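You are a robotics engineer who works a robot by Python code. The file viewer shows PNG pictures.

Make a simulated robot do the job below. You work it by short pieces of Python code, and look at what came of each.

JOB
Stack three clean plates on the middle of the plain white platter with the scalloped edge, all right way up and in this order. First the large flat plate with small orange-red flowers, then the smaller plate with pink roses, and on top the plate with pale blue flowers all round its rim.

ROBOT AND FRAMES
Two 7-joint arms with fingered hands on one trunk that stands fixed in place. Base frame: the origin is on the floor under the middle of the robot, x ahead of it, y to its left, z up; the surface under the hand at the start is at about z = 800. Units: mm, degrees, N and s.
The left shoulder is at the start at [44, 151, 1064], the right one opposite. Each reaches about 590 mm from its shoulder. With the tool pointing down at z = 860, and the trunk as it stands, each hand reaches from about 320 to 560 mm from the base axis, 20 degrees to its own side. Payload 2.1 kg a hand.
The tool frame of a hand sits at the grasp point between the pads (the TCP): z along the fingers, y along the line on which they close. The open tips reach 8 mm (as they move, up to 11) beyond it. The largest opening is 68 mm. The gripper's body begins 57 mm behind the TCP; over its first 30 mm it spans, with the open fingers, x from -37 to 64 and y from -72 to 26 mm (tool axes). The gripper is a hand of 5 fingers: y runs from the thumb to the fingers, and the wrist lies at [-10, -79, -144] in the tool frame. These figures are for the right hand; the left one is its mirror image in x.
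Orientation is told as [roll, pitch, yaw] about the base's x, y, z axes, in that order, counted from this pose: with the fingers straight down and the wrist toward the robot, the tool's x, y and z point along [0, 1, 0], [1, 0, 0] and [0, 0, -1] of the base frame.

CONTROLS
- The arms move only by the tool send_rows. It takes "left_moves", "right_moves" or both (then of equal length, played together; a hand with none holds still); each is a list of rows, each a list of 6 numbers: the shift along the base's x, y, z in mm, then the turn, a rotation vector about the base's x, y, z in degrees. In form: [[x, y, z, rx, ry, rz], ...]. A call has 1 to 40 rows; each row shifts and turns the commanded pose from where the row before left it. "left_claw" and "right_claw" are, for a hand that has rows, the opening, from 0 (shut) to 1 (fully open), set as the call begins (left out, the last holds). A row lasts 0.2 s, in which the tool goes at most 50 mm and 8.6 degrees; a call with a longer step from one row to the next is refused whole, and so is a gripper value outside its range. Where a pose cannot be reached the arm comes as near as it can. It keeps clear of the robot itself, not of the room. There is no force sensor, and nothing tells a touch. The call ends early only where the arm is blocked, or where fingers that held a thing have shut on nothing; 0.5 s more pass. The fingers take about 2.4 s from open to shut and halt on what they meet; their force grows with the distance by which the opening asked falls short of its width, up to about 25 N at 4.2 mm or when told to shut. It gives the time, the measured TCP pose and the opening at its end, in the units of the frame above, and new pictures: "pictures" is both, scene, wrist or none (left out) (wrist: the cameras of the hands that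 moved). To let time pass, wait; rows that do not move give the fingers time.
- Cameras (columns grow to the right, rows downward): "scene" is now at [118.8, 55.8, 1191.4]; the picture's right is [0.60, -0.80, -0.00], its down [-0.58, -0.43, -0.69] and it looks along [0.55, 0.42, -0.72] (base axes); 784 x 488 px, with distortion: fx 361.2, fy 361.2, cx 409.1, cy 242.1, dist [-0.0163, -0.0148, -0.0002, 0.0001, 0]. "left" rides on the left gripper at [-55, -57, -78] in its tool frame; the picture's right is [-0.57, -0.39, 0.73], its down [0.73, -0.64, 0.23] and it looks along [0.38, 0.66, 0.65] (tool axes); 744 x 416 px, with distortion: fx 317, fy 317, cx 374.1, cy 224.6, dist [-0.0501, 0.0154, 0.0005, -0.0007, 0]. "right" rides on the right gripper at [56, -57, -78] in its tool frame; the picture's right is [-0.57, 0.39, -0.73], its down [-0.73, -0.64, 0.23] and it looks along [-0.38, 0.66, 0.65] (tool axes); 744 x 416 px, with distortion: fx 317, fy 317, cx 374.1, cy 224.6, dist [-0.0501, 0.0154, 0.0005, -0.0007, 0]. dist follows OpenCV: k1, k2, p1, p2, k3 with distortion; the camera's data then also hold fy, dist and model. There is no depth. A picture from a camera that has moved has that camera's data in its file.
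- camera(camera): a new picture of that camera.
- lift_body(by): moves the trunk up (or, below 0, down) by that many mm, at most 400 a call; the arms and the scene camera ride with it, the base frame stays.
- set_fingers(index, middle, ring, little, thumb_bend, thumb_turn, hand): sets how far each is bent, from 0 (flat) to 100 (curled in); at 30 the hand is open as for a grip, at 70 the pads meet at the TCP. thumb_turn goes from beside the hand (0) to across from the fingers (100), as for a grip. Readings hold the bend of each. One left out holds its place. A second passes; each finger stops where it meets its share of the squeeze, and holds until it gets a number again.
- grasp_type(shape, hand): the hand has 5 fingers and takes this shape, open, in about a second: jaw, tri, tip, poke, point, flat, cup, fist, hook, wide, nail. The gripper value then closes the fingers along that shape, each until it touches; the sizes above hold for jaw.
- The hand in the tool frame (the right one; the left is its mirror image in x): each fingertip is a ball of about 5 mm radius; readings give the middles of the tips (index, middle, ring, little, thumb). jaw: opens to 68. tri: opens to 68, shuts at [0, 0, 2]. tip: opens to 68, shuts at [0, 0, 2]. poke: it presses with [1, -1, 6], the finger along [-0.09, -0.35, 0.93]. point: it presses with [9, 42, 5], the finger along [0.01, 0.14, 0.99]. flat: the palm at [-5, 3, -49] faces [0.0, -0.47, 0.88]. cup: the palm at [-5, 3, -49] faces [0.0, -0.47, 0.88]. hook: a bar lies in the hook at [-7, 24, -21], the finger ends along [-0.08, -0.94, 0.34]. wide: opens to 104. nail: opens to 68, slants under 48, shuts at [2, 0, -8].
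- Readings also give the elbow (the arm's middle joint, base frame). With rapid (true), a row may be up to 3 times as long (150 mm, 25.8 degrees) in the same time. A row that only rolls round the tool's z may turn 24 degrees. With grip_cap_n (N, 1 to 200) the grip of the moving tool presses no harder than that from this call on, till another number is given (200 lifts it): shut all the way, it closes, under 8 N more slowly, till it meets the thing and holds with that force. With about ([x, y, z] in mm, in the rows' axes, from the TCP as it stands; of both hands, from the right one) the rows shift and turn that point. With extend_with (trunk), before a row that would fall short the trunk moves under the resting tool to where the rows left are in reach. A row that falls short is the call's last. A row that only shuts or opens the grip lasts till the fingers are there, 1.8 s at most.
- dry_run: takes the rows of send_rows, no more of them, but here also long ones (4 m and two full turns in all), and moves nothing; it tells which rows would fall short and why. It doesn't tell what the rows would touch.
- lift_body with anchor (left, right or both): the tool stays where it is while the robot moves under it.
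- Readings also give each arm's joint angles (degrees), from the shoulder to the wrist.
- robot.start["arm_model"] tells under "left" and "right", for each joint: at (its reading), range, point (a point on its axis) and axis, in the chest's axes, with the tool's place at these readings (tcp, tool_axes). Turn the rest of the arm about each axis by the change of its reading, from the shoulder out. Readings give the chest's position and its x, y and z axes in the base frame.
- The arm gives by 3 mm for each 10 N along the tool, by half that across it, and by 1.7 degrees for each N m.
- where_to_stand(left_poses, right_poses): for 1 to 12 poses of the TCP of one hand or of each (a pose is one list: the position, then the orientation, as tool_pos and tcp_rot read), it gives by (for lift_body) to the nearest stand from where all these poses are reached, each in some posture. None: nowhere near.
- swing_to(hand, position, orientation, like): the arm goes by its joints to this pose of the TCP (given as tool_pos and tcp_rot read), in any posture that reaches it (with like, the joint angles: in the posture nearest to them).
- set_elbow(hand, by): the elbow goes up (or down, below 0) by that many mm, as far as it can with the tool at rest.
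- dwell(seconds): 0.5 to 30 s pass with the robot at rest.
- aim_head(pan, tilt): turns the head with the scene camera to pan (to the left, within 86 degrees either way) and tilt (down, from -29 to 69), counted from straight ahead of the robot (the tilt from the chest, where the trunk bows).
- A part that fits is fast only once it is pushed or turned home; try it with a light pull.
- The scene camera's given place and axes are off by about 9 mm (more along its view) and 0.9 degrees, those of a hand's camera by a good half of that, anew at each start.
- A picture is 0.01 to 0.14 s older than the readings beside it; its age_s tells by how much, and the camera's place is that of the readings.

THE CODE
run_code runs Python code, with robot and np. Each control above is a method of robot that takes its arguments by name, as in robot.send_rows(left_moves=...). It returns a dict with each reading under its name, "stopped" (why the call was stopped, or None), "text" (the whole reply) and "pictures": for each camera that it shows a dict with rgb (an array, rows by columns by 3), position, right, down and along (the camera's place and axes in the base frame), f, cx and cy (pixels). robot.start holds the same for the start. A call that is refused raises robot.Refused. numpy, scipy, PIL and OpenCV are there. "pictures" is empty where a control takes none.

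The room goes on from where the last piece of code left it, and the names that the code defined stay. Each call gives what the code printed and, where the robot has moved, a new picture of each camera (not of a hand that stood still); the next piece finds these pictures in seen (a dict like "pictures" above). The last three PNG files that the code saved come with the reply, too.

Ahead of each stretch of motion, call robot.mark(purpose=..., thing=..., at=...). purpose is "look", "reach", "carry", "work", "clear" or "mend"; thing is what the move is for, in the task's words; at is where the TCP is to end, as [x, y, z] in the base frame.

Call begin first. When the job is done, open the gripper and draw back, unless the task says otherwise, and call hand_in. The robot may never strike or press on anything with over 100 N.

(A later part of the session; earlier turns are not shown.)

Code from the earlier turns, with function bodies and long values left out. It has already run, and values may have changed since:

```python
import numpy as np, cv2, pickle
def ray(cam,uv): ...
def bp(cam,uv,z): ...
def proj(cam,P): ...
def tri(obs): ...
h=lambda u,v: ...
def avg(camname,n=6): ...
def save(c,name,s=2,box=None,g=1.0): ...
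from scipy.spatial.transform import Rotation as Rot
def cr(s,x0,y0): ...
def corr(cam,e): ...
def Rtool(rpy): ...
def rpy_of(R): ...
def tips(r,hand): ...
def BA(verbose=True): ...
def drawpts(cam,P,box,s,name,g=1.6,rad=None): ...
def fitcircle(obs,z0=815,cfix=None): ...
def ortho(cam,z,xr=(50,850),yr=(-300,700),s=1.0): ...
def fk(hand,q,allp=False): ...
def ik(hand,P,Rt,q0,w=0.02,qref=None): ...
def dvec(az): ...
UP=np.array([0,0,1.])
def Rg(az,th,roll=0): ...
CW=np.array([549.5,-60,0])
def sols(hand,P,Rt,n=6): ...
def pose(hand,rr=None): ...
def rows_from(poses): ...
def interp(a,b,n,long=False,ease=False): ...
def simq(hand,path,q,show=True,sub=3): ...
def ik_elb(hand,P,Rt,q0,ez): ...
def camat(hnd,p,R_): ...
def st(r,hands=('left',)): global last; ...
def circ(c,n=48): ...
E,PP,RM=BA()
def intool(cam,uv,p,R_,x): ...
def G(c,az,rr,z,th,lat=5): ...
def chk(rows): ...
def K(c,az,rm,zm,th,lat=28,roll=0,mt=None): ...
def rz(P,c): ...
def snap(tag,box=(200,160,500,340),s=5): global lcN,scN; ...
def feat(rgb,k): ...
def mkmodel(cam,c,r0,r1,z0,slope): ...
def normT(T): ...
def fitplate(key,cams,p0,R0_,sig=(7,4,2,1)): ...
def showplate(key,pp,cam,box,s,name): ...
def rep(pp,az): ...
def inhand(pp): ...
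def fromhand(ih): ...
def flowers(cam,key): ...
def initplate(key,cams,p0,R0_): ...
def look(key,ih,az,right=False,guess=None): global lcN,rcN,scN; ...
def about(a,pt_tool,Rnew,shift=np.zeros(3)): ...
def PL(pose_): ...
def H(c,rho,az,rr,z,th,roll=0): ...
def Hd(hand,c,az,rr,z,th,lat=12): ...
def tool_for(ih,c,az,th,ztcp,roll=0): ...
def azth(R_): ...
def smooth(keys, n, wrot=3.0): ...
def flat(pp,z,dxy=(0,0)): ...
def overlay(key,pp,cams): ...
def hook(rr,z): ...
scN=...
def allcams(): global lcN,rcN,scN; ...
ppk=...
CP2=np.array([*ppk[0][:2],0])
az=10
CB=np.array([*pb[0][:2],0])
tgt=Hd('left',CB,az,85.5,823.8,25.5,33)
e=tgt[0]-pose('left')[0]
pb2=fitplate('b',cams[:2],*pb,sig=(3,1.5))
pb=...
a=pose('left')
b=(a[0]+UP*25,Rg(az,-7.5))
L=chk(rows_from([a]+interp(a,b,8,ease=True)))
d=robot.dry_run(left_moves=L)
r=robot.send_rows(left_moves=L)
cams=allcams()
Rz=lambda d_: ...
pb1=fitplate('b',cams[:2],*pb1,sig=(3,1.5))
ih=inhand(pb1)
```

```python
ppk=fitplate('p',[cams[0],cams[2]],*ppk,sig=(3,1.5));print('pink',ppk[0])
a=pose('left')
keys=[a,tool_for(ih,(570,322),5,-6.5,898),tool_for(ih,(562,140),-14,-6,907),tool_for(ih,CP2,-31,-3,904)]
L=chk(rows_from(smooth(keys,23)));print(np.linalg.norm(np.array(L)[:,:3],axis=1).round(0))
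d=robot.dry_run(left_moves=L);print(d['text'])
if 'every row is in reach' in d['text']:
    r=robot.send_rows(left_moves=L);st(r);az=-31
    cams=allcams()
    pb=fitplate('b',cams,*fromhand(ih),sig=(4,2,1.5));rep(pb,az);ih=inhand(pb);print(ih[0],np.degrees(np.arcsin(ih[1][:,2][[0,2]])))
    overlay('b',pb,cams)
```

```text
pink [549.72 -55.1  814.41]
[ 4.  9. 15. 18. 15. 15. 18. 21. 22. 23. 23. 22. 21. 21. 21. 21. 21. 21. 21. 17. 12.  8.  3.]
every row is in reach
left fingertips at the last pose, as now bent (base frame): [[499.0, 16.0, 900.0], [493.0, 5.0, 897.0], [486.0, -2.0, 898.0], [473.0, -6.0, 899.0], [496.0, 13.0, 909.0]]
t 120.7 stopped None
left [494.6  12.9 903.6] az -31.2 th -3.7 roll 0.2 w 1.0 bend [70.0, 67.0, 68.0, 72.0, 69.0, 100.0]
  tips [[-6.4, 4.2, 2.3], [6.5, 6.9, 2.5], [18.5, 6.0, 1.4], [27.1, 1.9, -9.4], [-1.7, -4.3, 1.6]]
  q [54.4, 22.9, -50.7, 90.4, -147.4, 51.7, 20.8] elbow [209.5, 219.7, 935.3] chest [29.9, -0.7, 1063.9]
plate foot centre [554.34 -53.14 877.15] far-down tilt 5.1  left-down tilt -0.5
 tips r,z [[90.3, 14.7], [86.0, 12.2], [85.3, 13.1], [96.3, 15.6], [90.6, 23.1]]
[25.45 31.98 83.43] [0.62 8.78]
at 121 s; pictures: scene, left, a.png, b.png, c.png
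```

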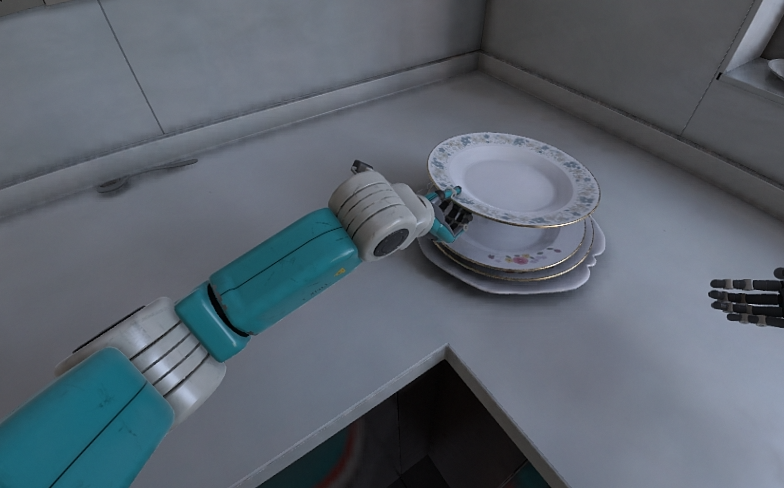

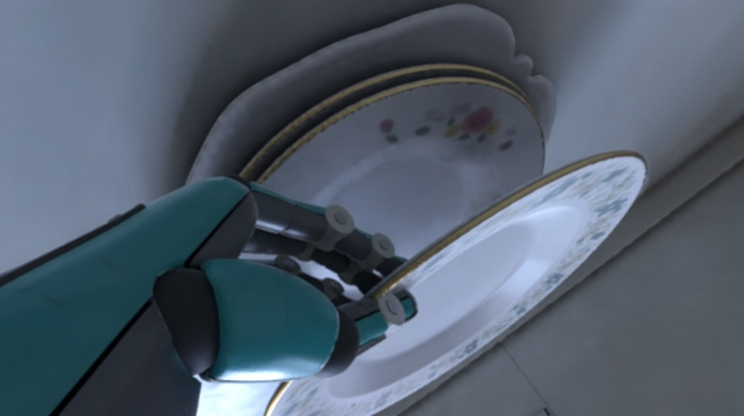

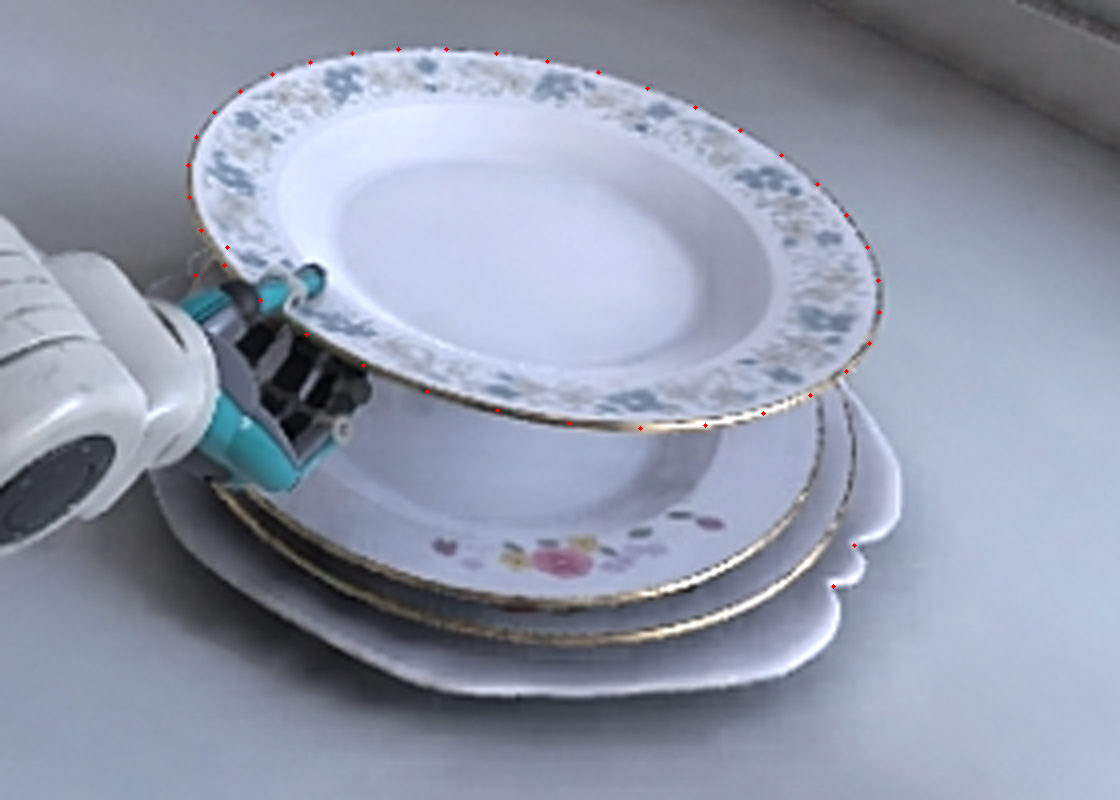

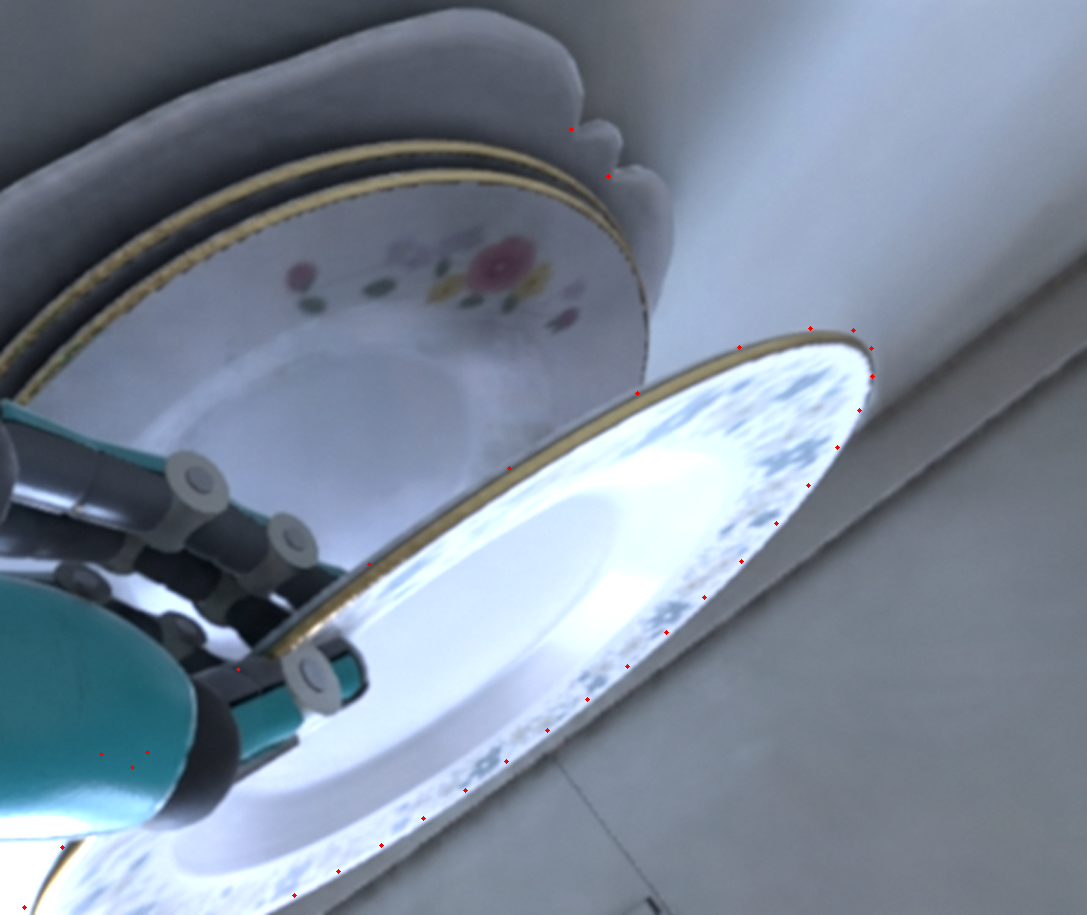

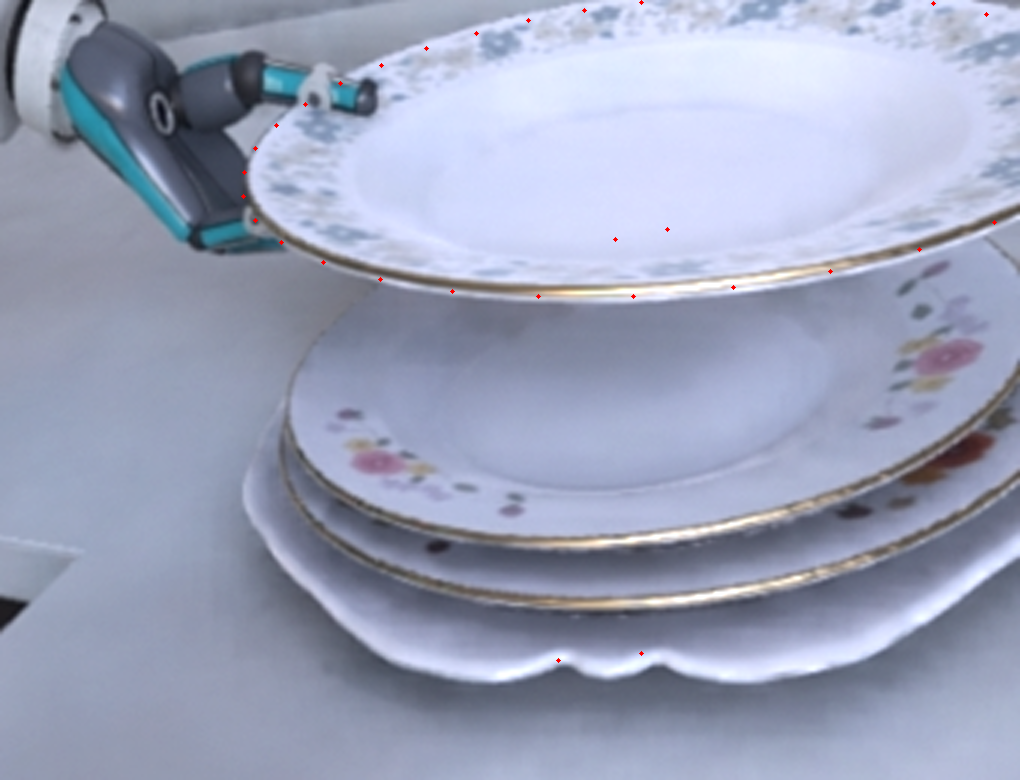

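```python
az=-27;rho=-44;CP2=np.array([549.8,-55.6,0])
a=pose('left');c=CP2-dvec(-15)*4.5
k1=tool_for(ih,c,az,1.5,886);k2=tool_for(ih,c,az,2.7,879.5);k3=(k2[0],Rg(az,27))
L=chk(rows_from(smooth([a,k1,k2,k3],13,wrot=1.2)))
d=robot.dry_run(left_moves=L);print(d['text'])
if 'every row is in reach' in d['text']:
    robot.mark(purpose='carry',thing='plate with pale blue flowers',at=[float(v) for v in k3[0]])
    g=(k2[0]+k2[1]@ih[0],k2[1]@ih[1])
    r=robot.send_rows(left_moves=L);st(r)
    cams=allcams()
    pb=fitplate('b',cams,*g,sig=(4,2,1.5));rep(pb,rho);print(pb[0]-CP2)
    overlay('b',pb,cams)
```

```text
every row is in reach
left fingertips at the last pose, as now bent (base frame): [[487.0, 12.0, 875.0], [481.0, 1.0, 872.0], [474.0, -9.0, 874.0], [464.0, -14.0, 882.0], [488.0, 5.0, 883.0]]
t 123.6 stopped None
left [483.8   6.2 881. ] az -27.3 th 26.4 roll 0.1 w 0.6 bend [71.0, 70.0, 70.0, 71.0, 70.0, 100.0]
  tips [[-1.2, 4.0, 2.2], [6.0, 3.5, 1.4], [17.9, 3.4, -0.3], [27.4, 3.3, -7.6], [-0.2, -4.0, 1.8]]
  q [68.8, 12.1, -55.8, 73.9, -134.3, 80.9, 20.7] elbow [244.2, 175.3, 975.7] chest [30.0, -1.7, 1064.8]
plate foot centre [544.87 -56.04 844.26] far-down tilt 10.3  left-down tilt 7.1
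 tips r,z [[91.7, 16.2], [90.4, 16.4], [90.2, 16.2], [96.8, 17.4], [89.7, 24.0]]
[ -4.93  -0.44 844.26]
at 124 s; pictures: scene, left, a.png, b.png, c.png
```

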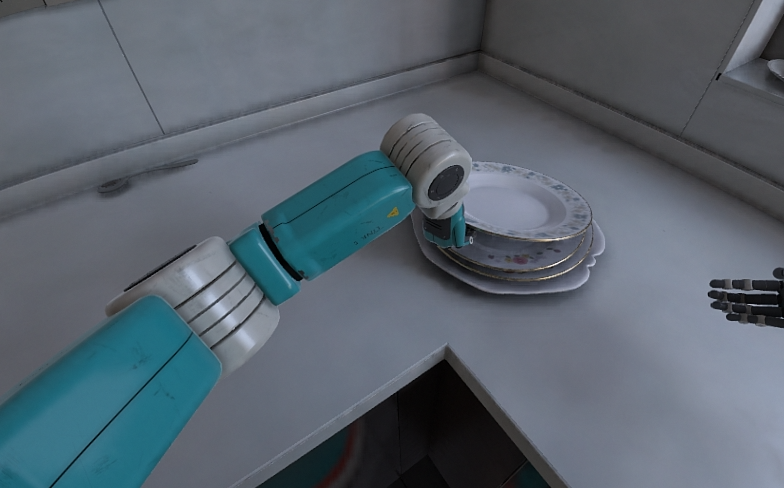

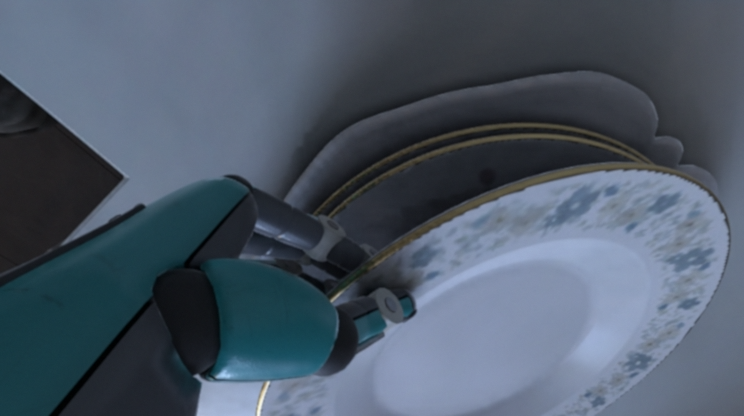

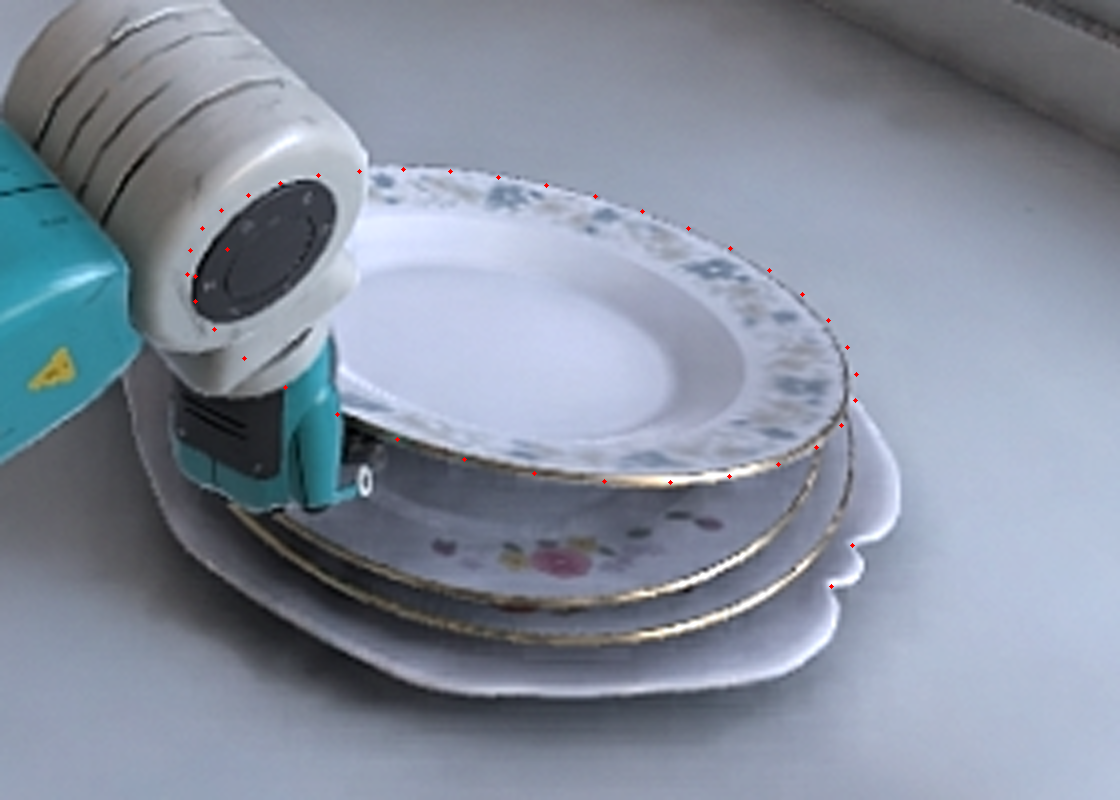

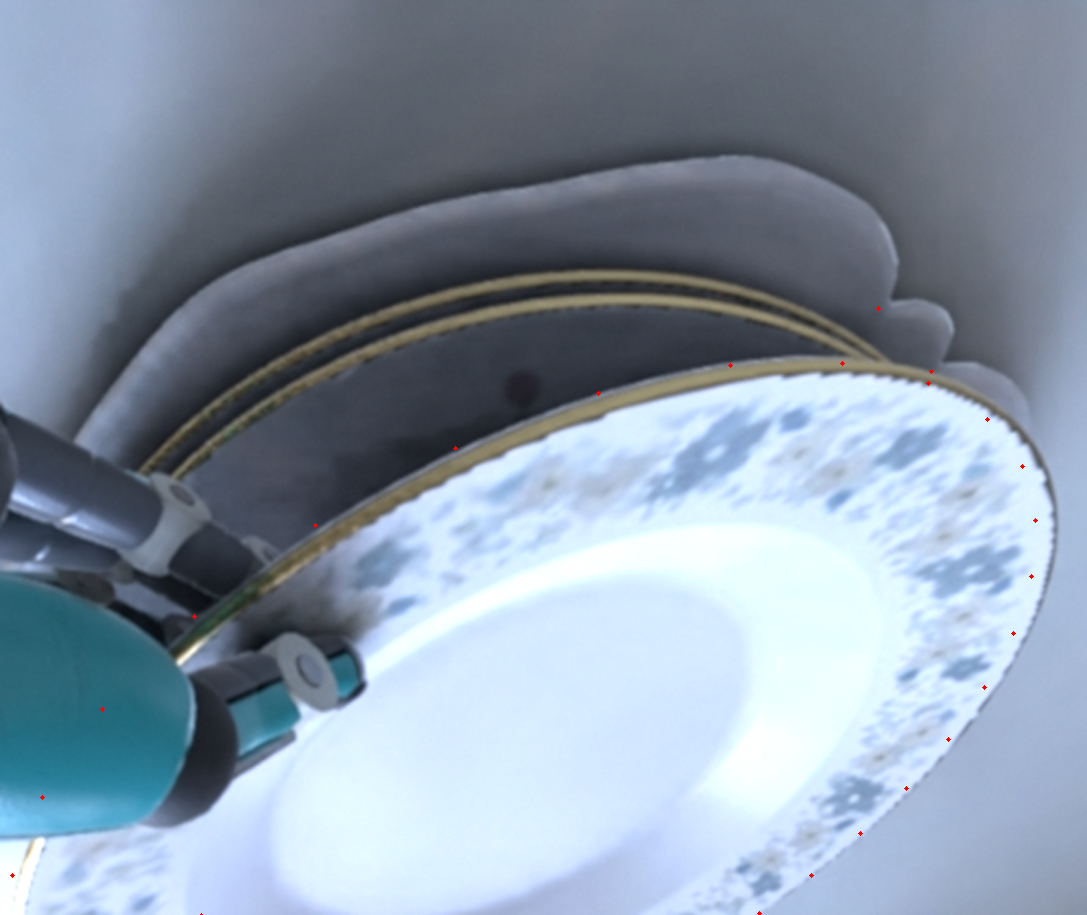

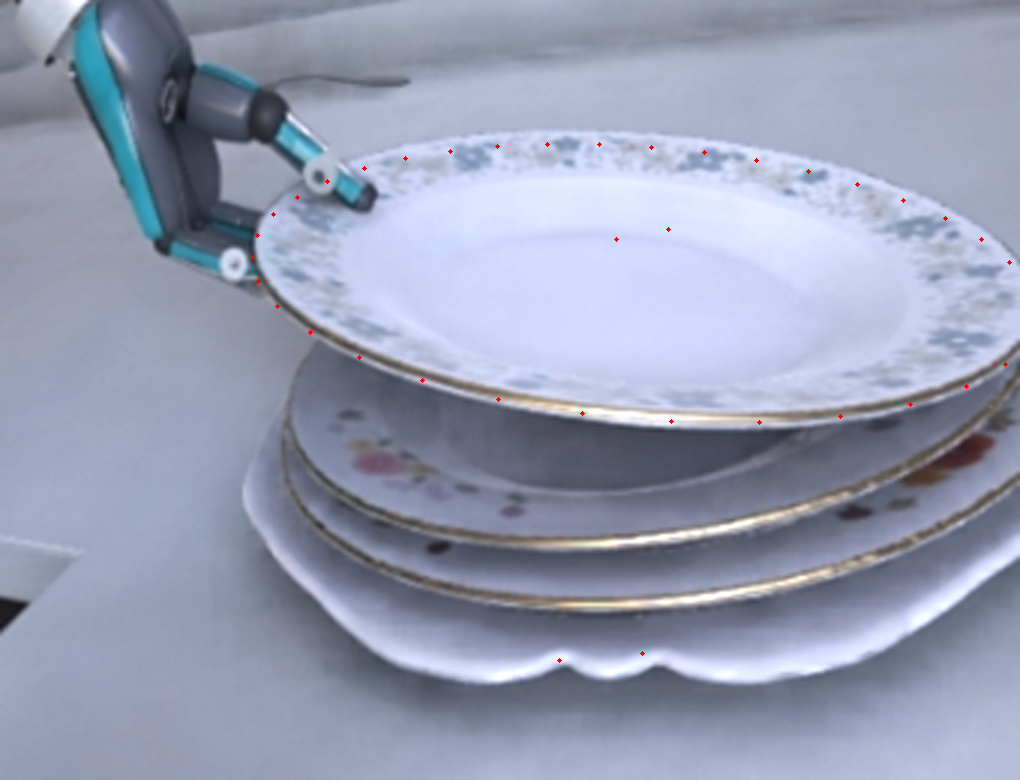

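```python
robot.mark(purpose='clear',thing='plate with pale blue flowers',at=[395,150,925])
r=robot.send_rows(left_moves=[[0]*6],left_claw=0.9);st(r);print(rz(tips(r,'left'),CP2))
dd=dvec(142)
L=[[*(dd*s+UP*u_),0,0,0] for s,u_ in [(2,0),(2.5,0.2),(2.5,0.4),(2.5,0.2),(3,-0.3),(4,0),(6,1)]]
r=robot.send_rows(left_moves=L);st(r);print(rz(tips(r,'left'),CP2))
cams=allcams()
pb=fitplate('b',cams,np.array([*CP2[:2],823]),flat(g,0)[1],sig=(4,2,1.5));rep(pb,rho);print(pb[0]-CP2)
overlay('b',pb,cams)
```

```text
t 125.1 stopped None
left [482.7   6.6 879.8] az -27.2 th 27.1 roll -0.0 w 64.0 bend [32.0, 34.0, 34.0, 30.0, 33.0, 97.0]
  tips [[-4.6, 37.3, 3.1], [6.7, 35.1, 3.2], [17.9, 34.6, -0.8], [27.7, 37.3, -12.8], [0.1, -36.1, 1.6]]
  q [69.1, 11.7, -55.9, 72.9, -134.1, 81.4, 20.3] elbow [244.3, 173.0, 976.5] chest [29.8, -1.6, 1064.8]
[[106.44 845.18]
 [102.83 847.1 ]
 [104.8  849.36]
 [116.54 852.43]
 [ 74.41 911.21]]
t 126.9 stopped None
left [465.8  20.4 881.3] az -27.3 th 27.1 roll 0.0 w 61.1 bend [34.0, 34.0, 34.0, 35.0, 33.0, 97.0]
  tips [[-4.2, 35.4, 1.7], [6.7, 35.1, 3.2], [18.2, 35.6, 0.1], [28.0, 34.9, -11.9], [0.1, -36.1, 1.6]]
  q [66.2, 17.2, -55.3, 83.5, -133.6, 84.5, 23.5] elbow [234.5, 194.6, 969.6] chest [29.7, -1.5, 1064.8]
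[[128.47 849.01]
 [124.65 848.6 ]
 [126.09 849.58]
 [135.99 855.67]
 [ 96.09 912.71]]
plate foot centre [547.45 -55.3  825.35] far-down tilt 1.0  left-down tilt 0.2
 tips r,z [[126.9, 21.5], [123.0, 21.1], [124.4, 22.0], [134.3, 28.0], [95.7, 85.7]]
[ -2.35   0.3  825.35]
at 127 s; pictures: scene, left, a.png, b.png, c.png
```

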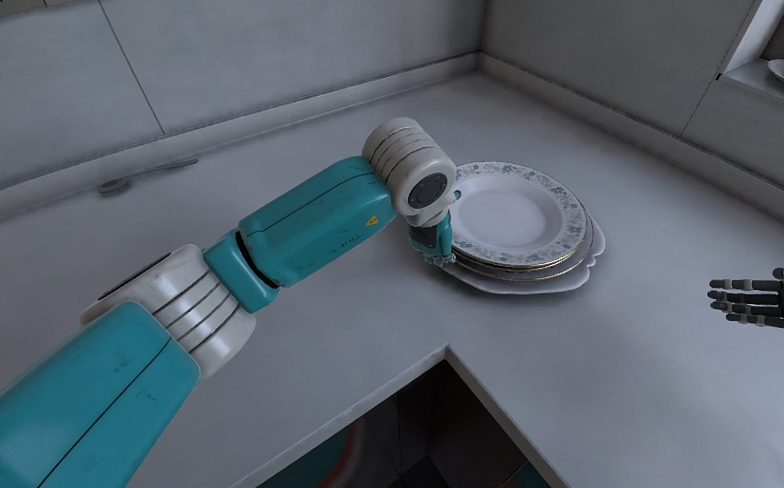

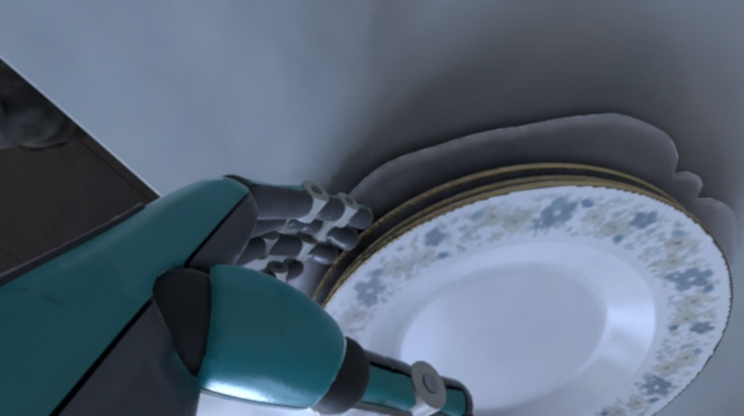

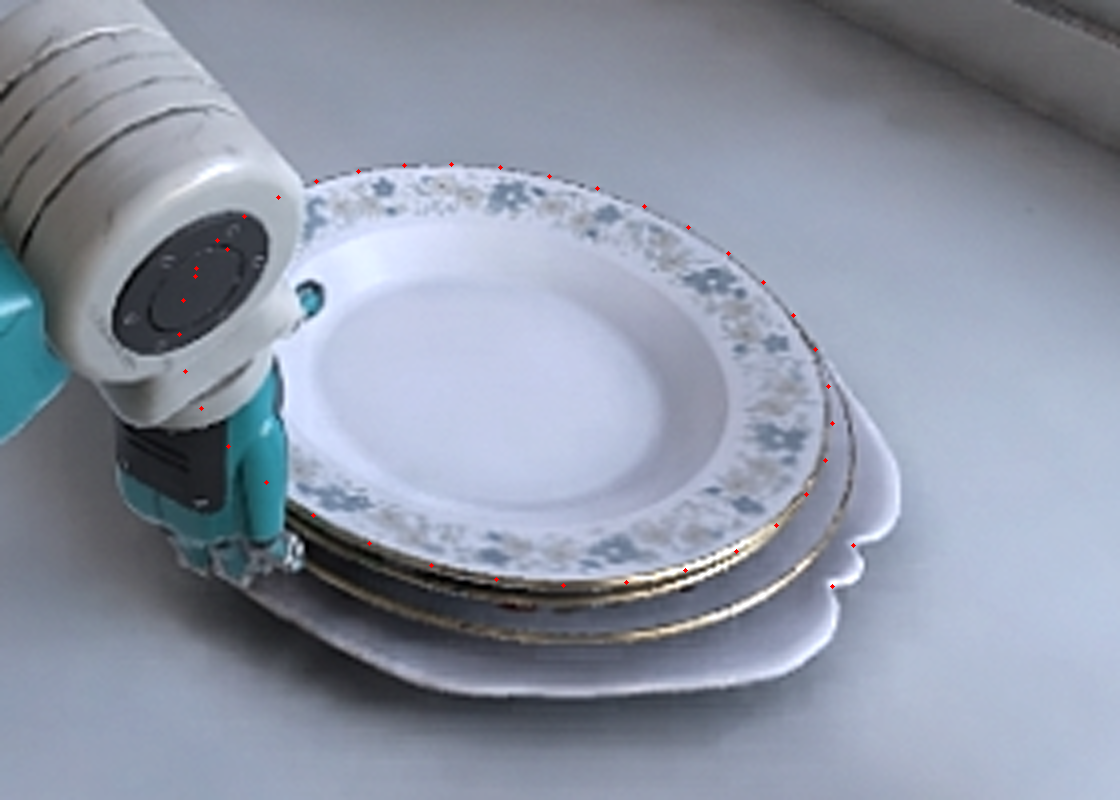

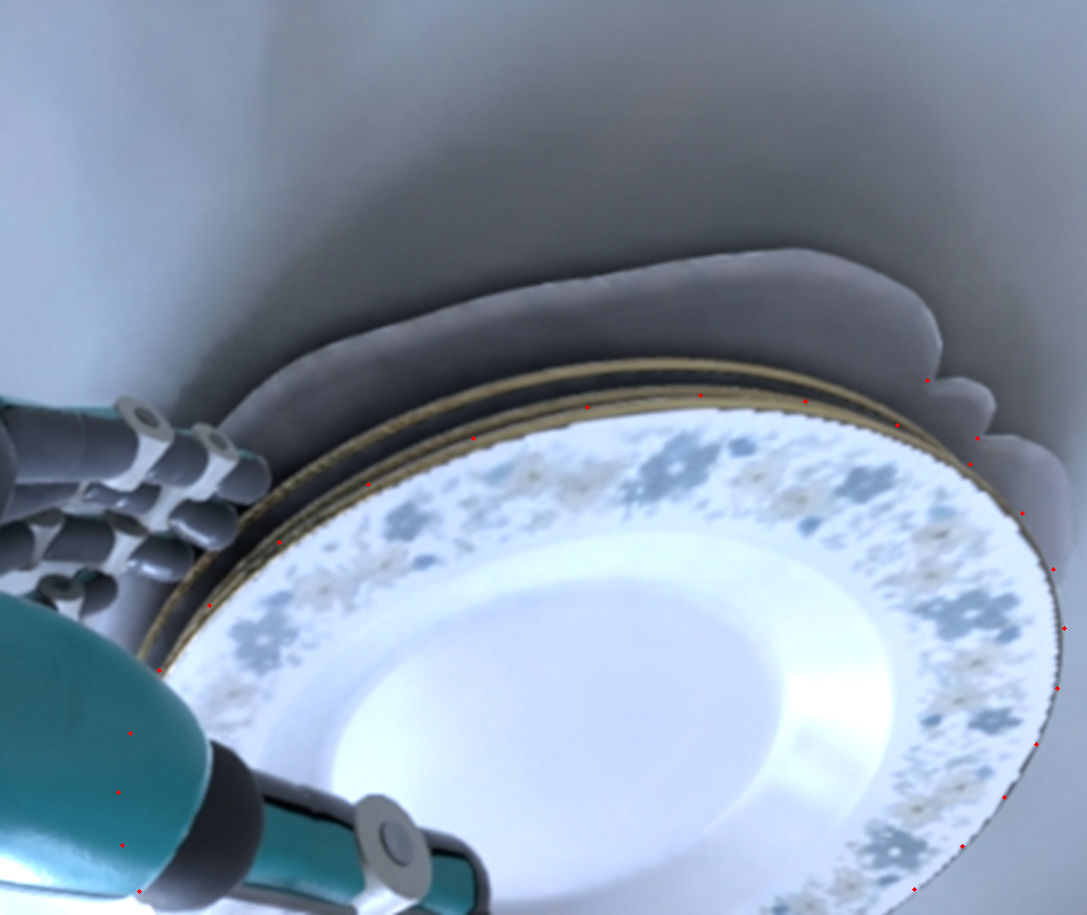

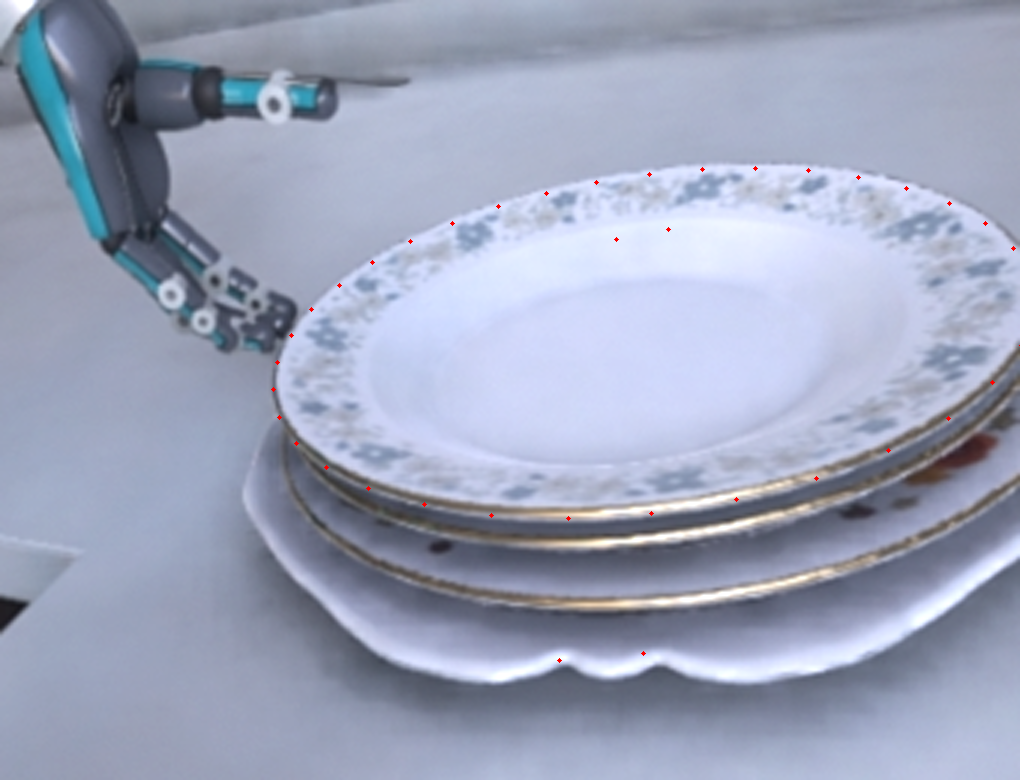

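```python
a=pose('left');b=(np.array([395,150,925.]),a[1])
L=chk(rows_from([a]+interp(a,b,7,ease=True)));print(robot.dry_run(left_moves=L)['text'])
r=robot.send_rows(left_moves=L,left_claw=1.0);st(r,('left','right'))
cams=allcams()
pb=fitplate('b',[cams[0],cams[2]],*pb,sig=(3,1.5));rep(pb,rho);print('blue vs platter',pb[0]-CW)
save(scN,'a.png',s=4,box=(380,120,660,320),g=1.3)
```

```text
every row is in reach
left fingertips at the last pose, as now bent (base frame): [[384.0, 159.0, 893.0], [380.0, 149.0, 893.0], [372.0, 141.0, 893.0], [360.0, 136.0, 899.0], [411.0, 141.0, 956.0]]
t 128.8 stopped None
left [394.5 150.5 926.5] az -27.3 th 27.1 roll 0.0 w 64.6 bend [30.0, 30.0, 31.0, 33.0, 34.0, 97.0]
  tips [[-4.5, 37.8, 1.5], [7.0, 38.9, 3.7], [18.2, 39.0, -0.1], [28.2, 35.0, -12.4], [-0.2, -39.9, 1.1]]
  q [56.5, 52.5, -39.9, 117.5, -114.6, 90.5, 22.1] elbow [169.9, 313.5, 984.5] chest [28.3, -0.7, 1064.7]
right [ 393.1 -270.1  919.8] az 89.2 th -1.3 roll 28.1 w 67.8 bend [30.0, 30.0, 30.0, 30.0, 30.0, 97.0]
  tips [[3.6, 38.3, 2.1], [-7.0, 39.1, 3.1], [-17.0, 38.6, -0.5], [-28.0, 37.4, -13.1], [0.0, -38.5, 1.4]]
  q [61.1, 59.8, -47.4, 48.0, -50.8, 86.4, -124.7] elbow [156.3, -329.7, 1003.9] chest [28.3, -0.7, 1064.7]
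plate foot centre [547.51 -54.29 824.87] far-down tilt 0.9  left-down tilt 0.1
 tips r,z [[272.9, 62.9], [266.9, 61.0], [265.9, 62.6], [271.3, 71.7], [240.8, 132.9]]
blue vs platter [ -1.99   5.71 824.87]
at 129 s; pictures: scene, left, a.png
```

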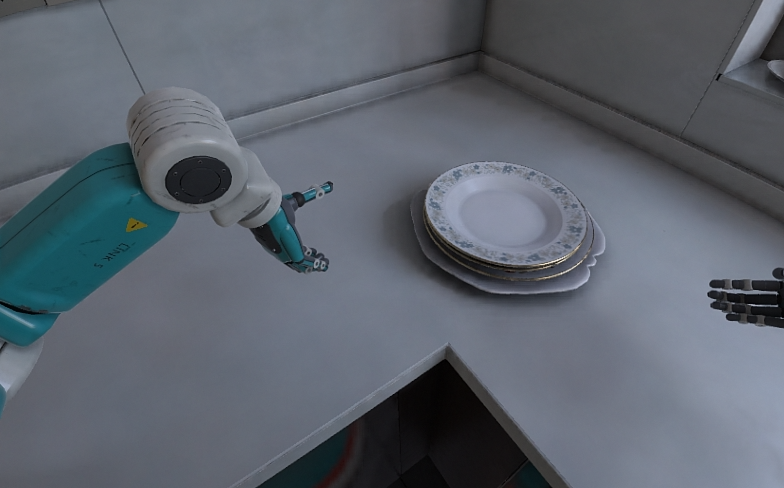

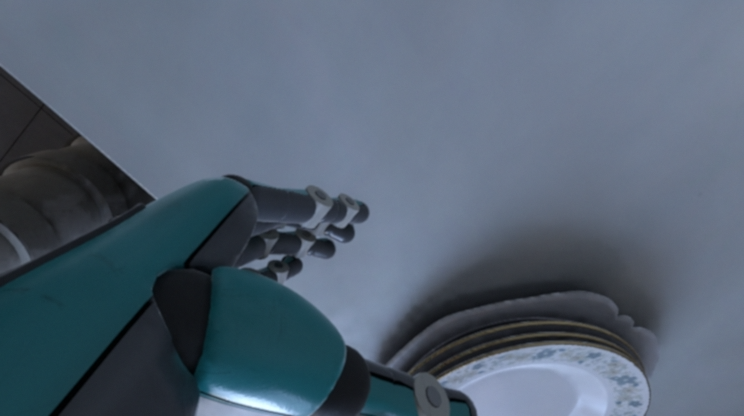

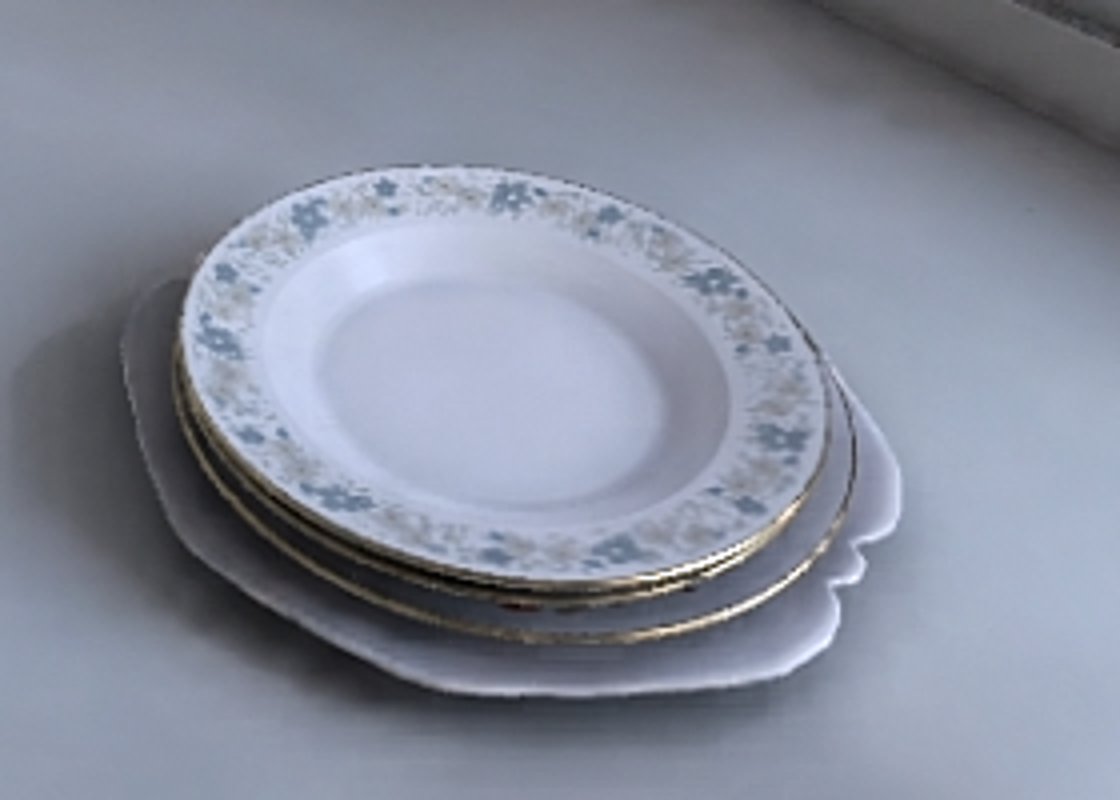

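Request:
hand_in()

```text
Handed in.
```

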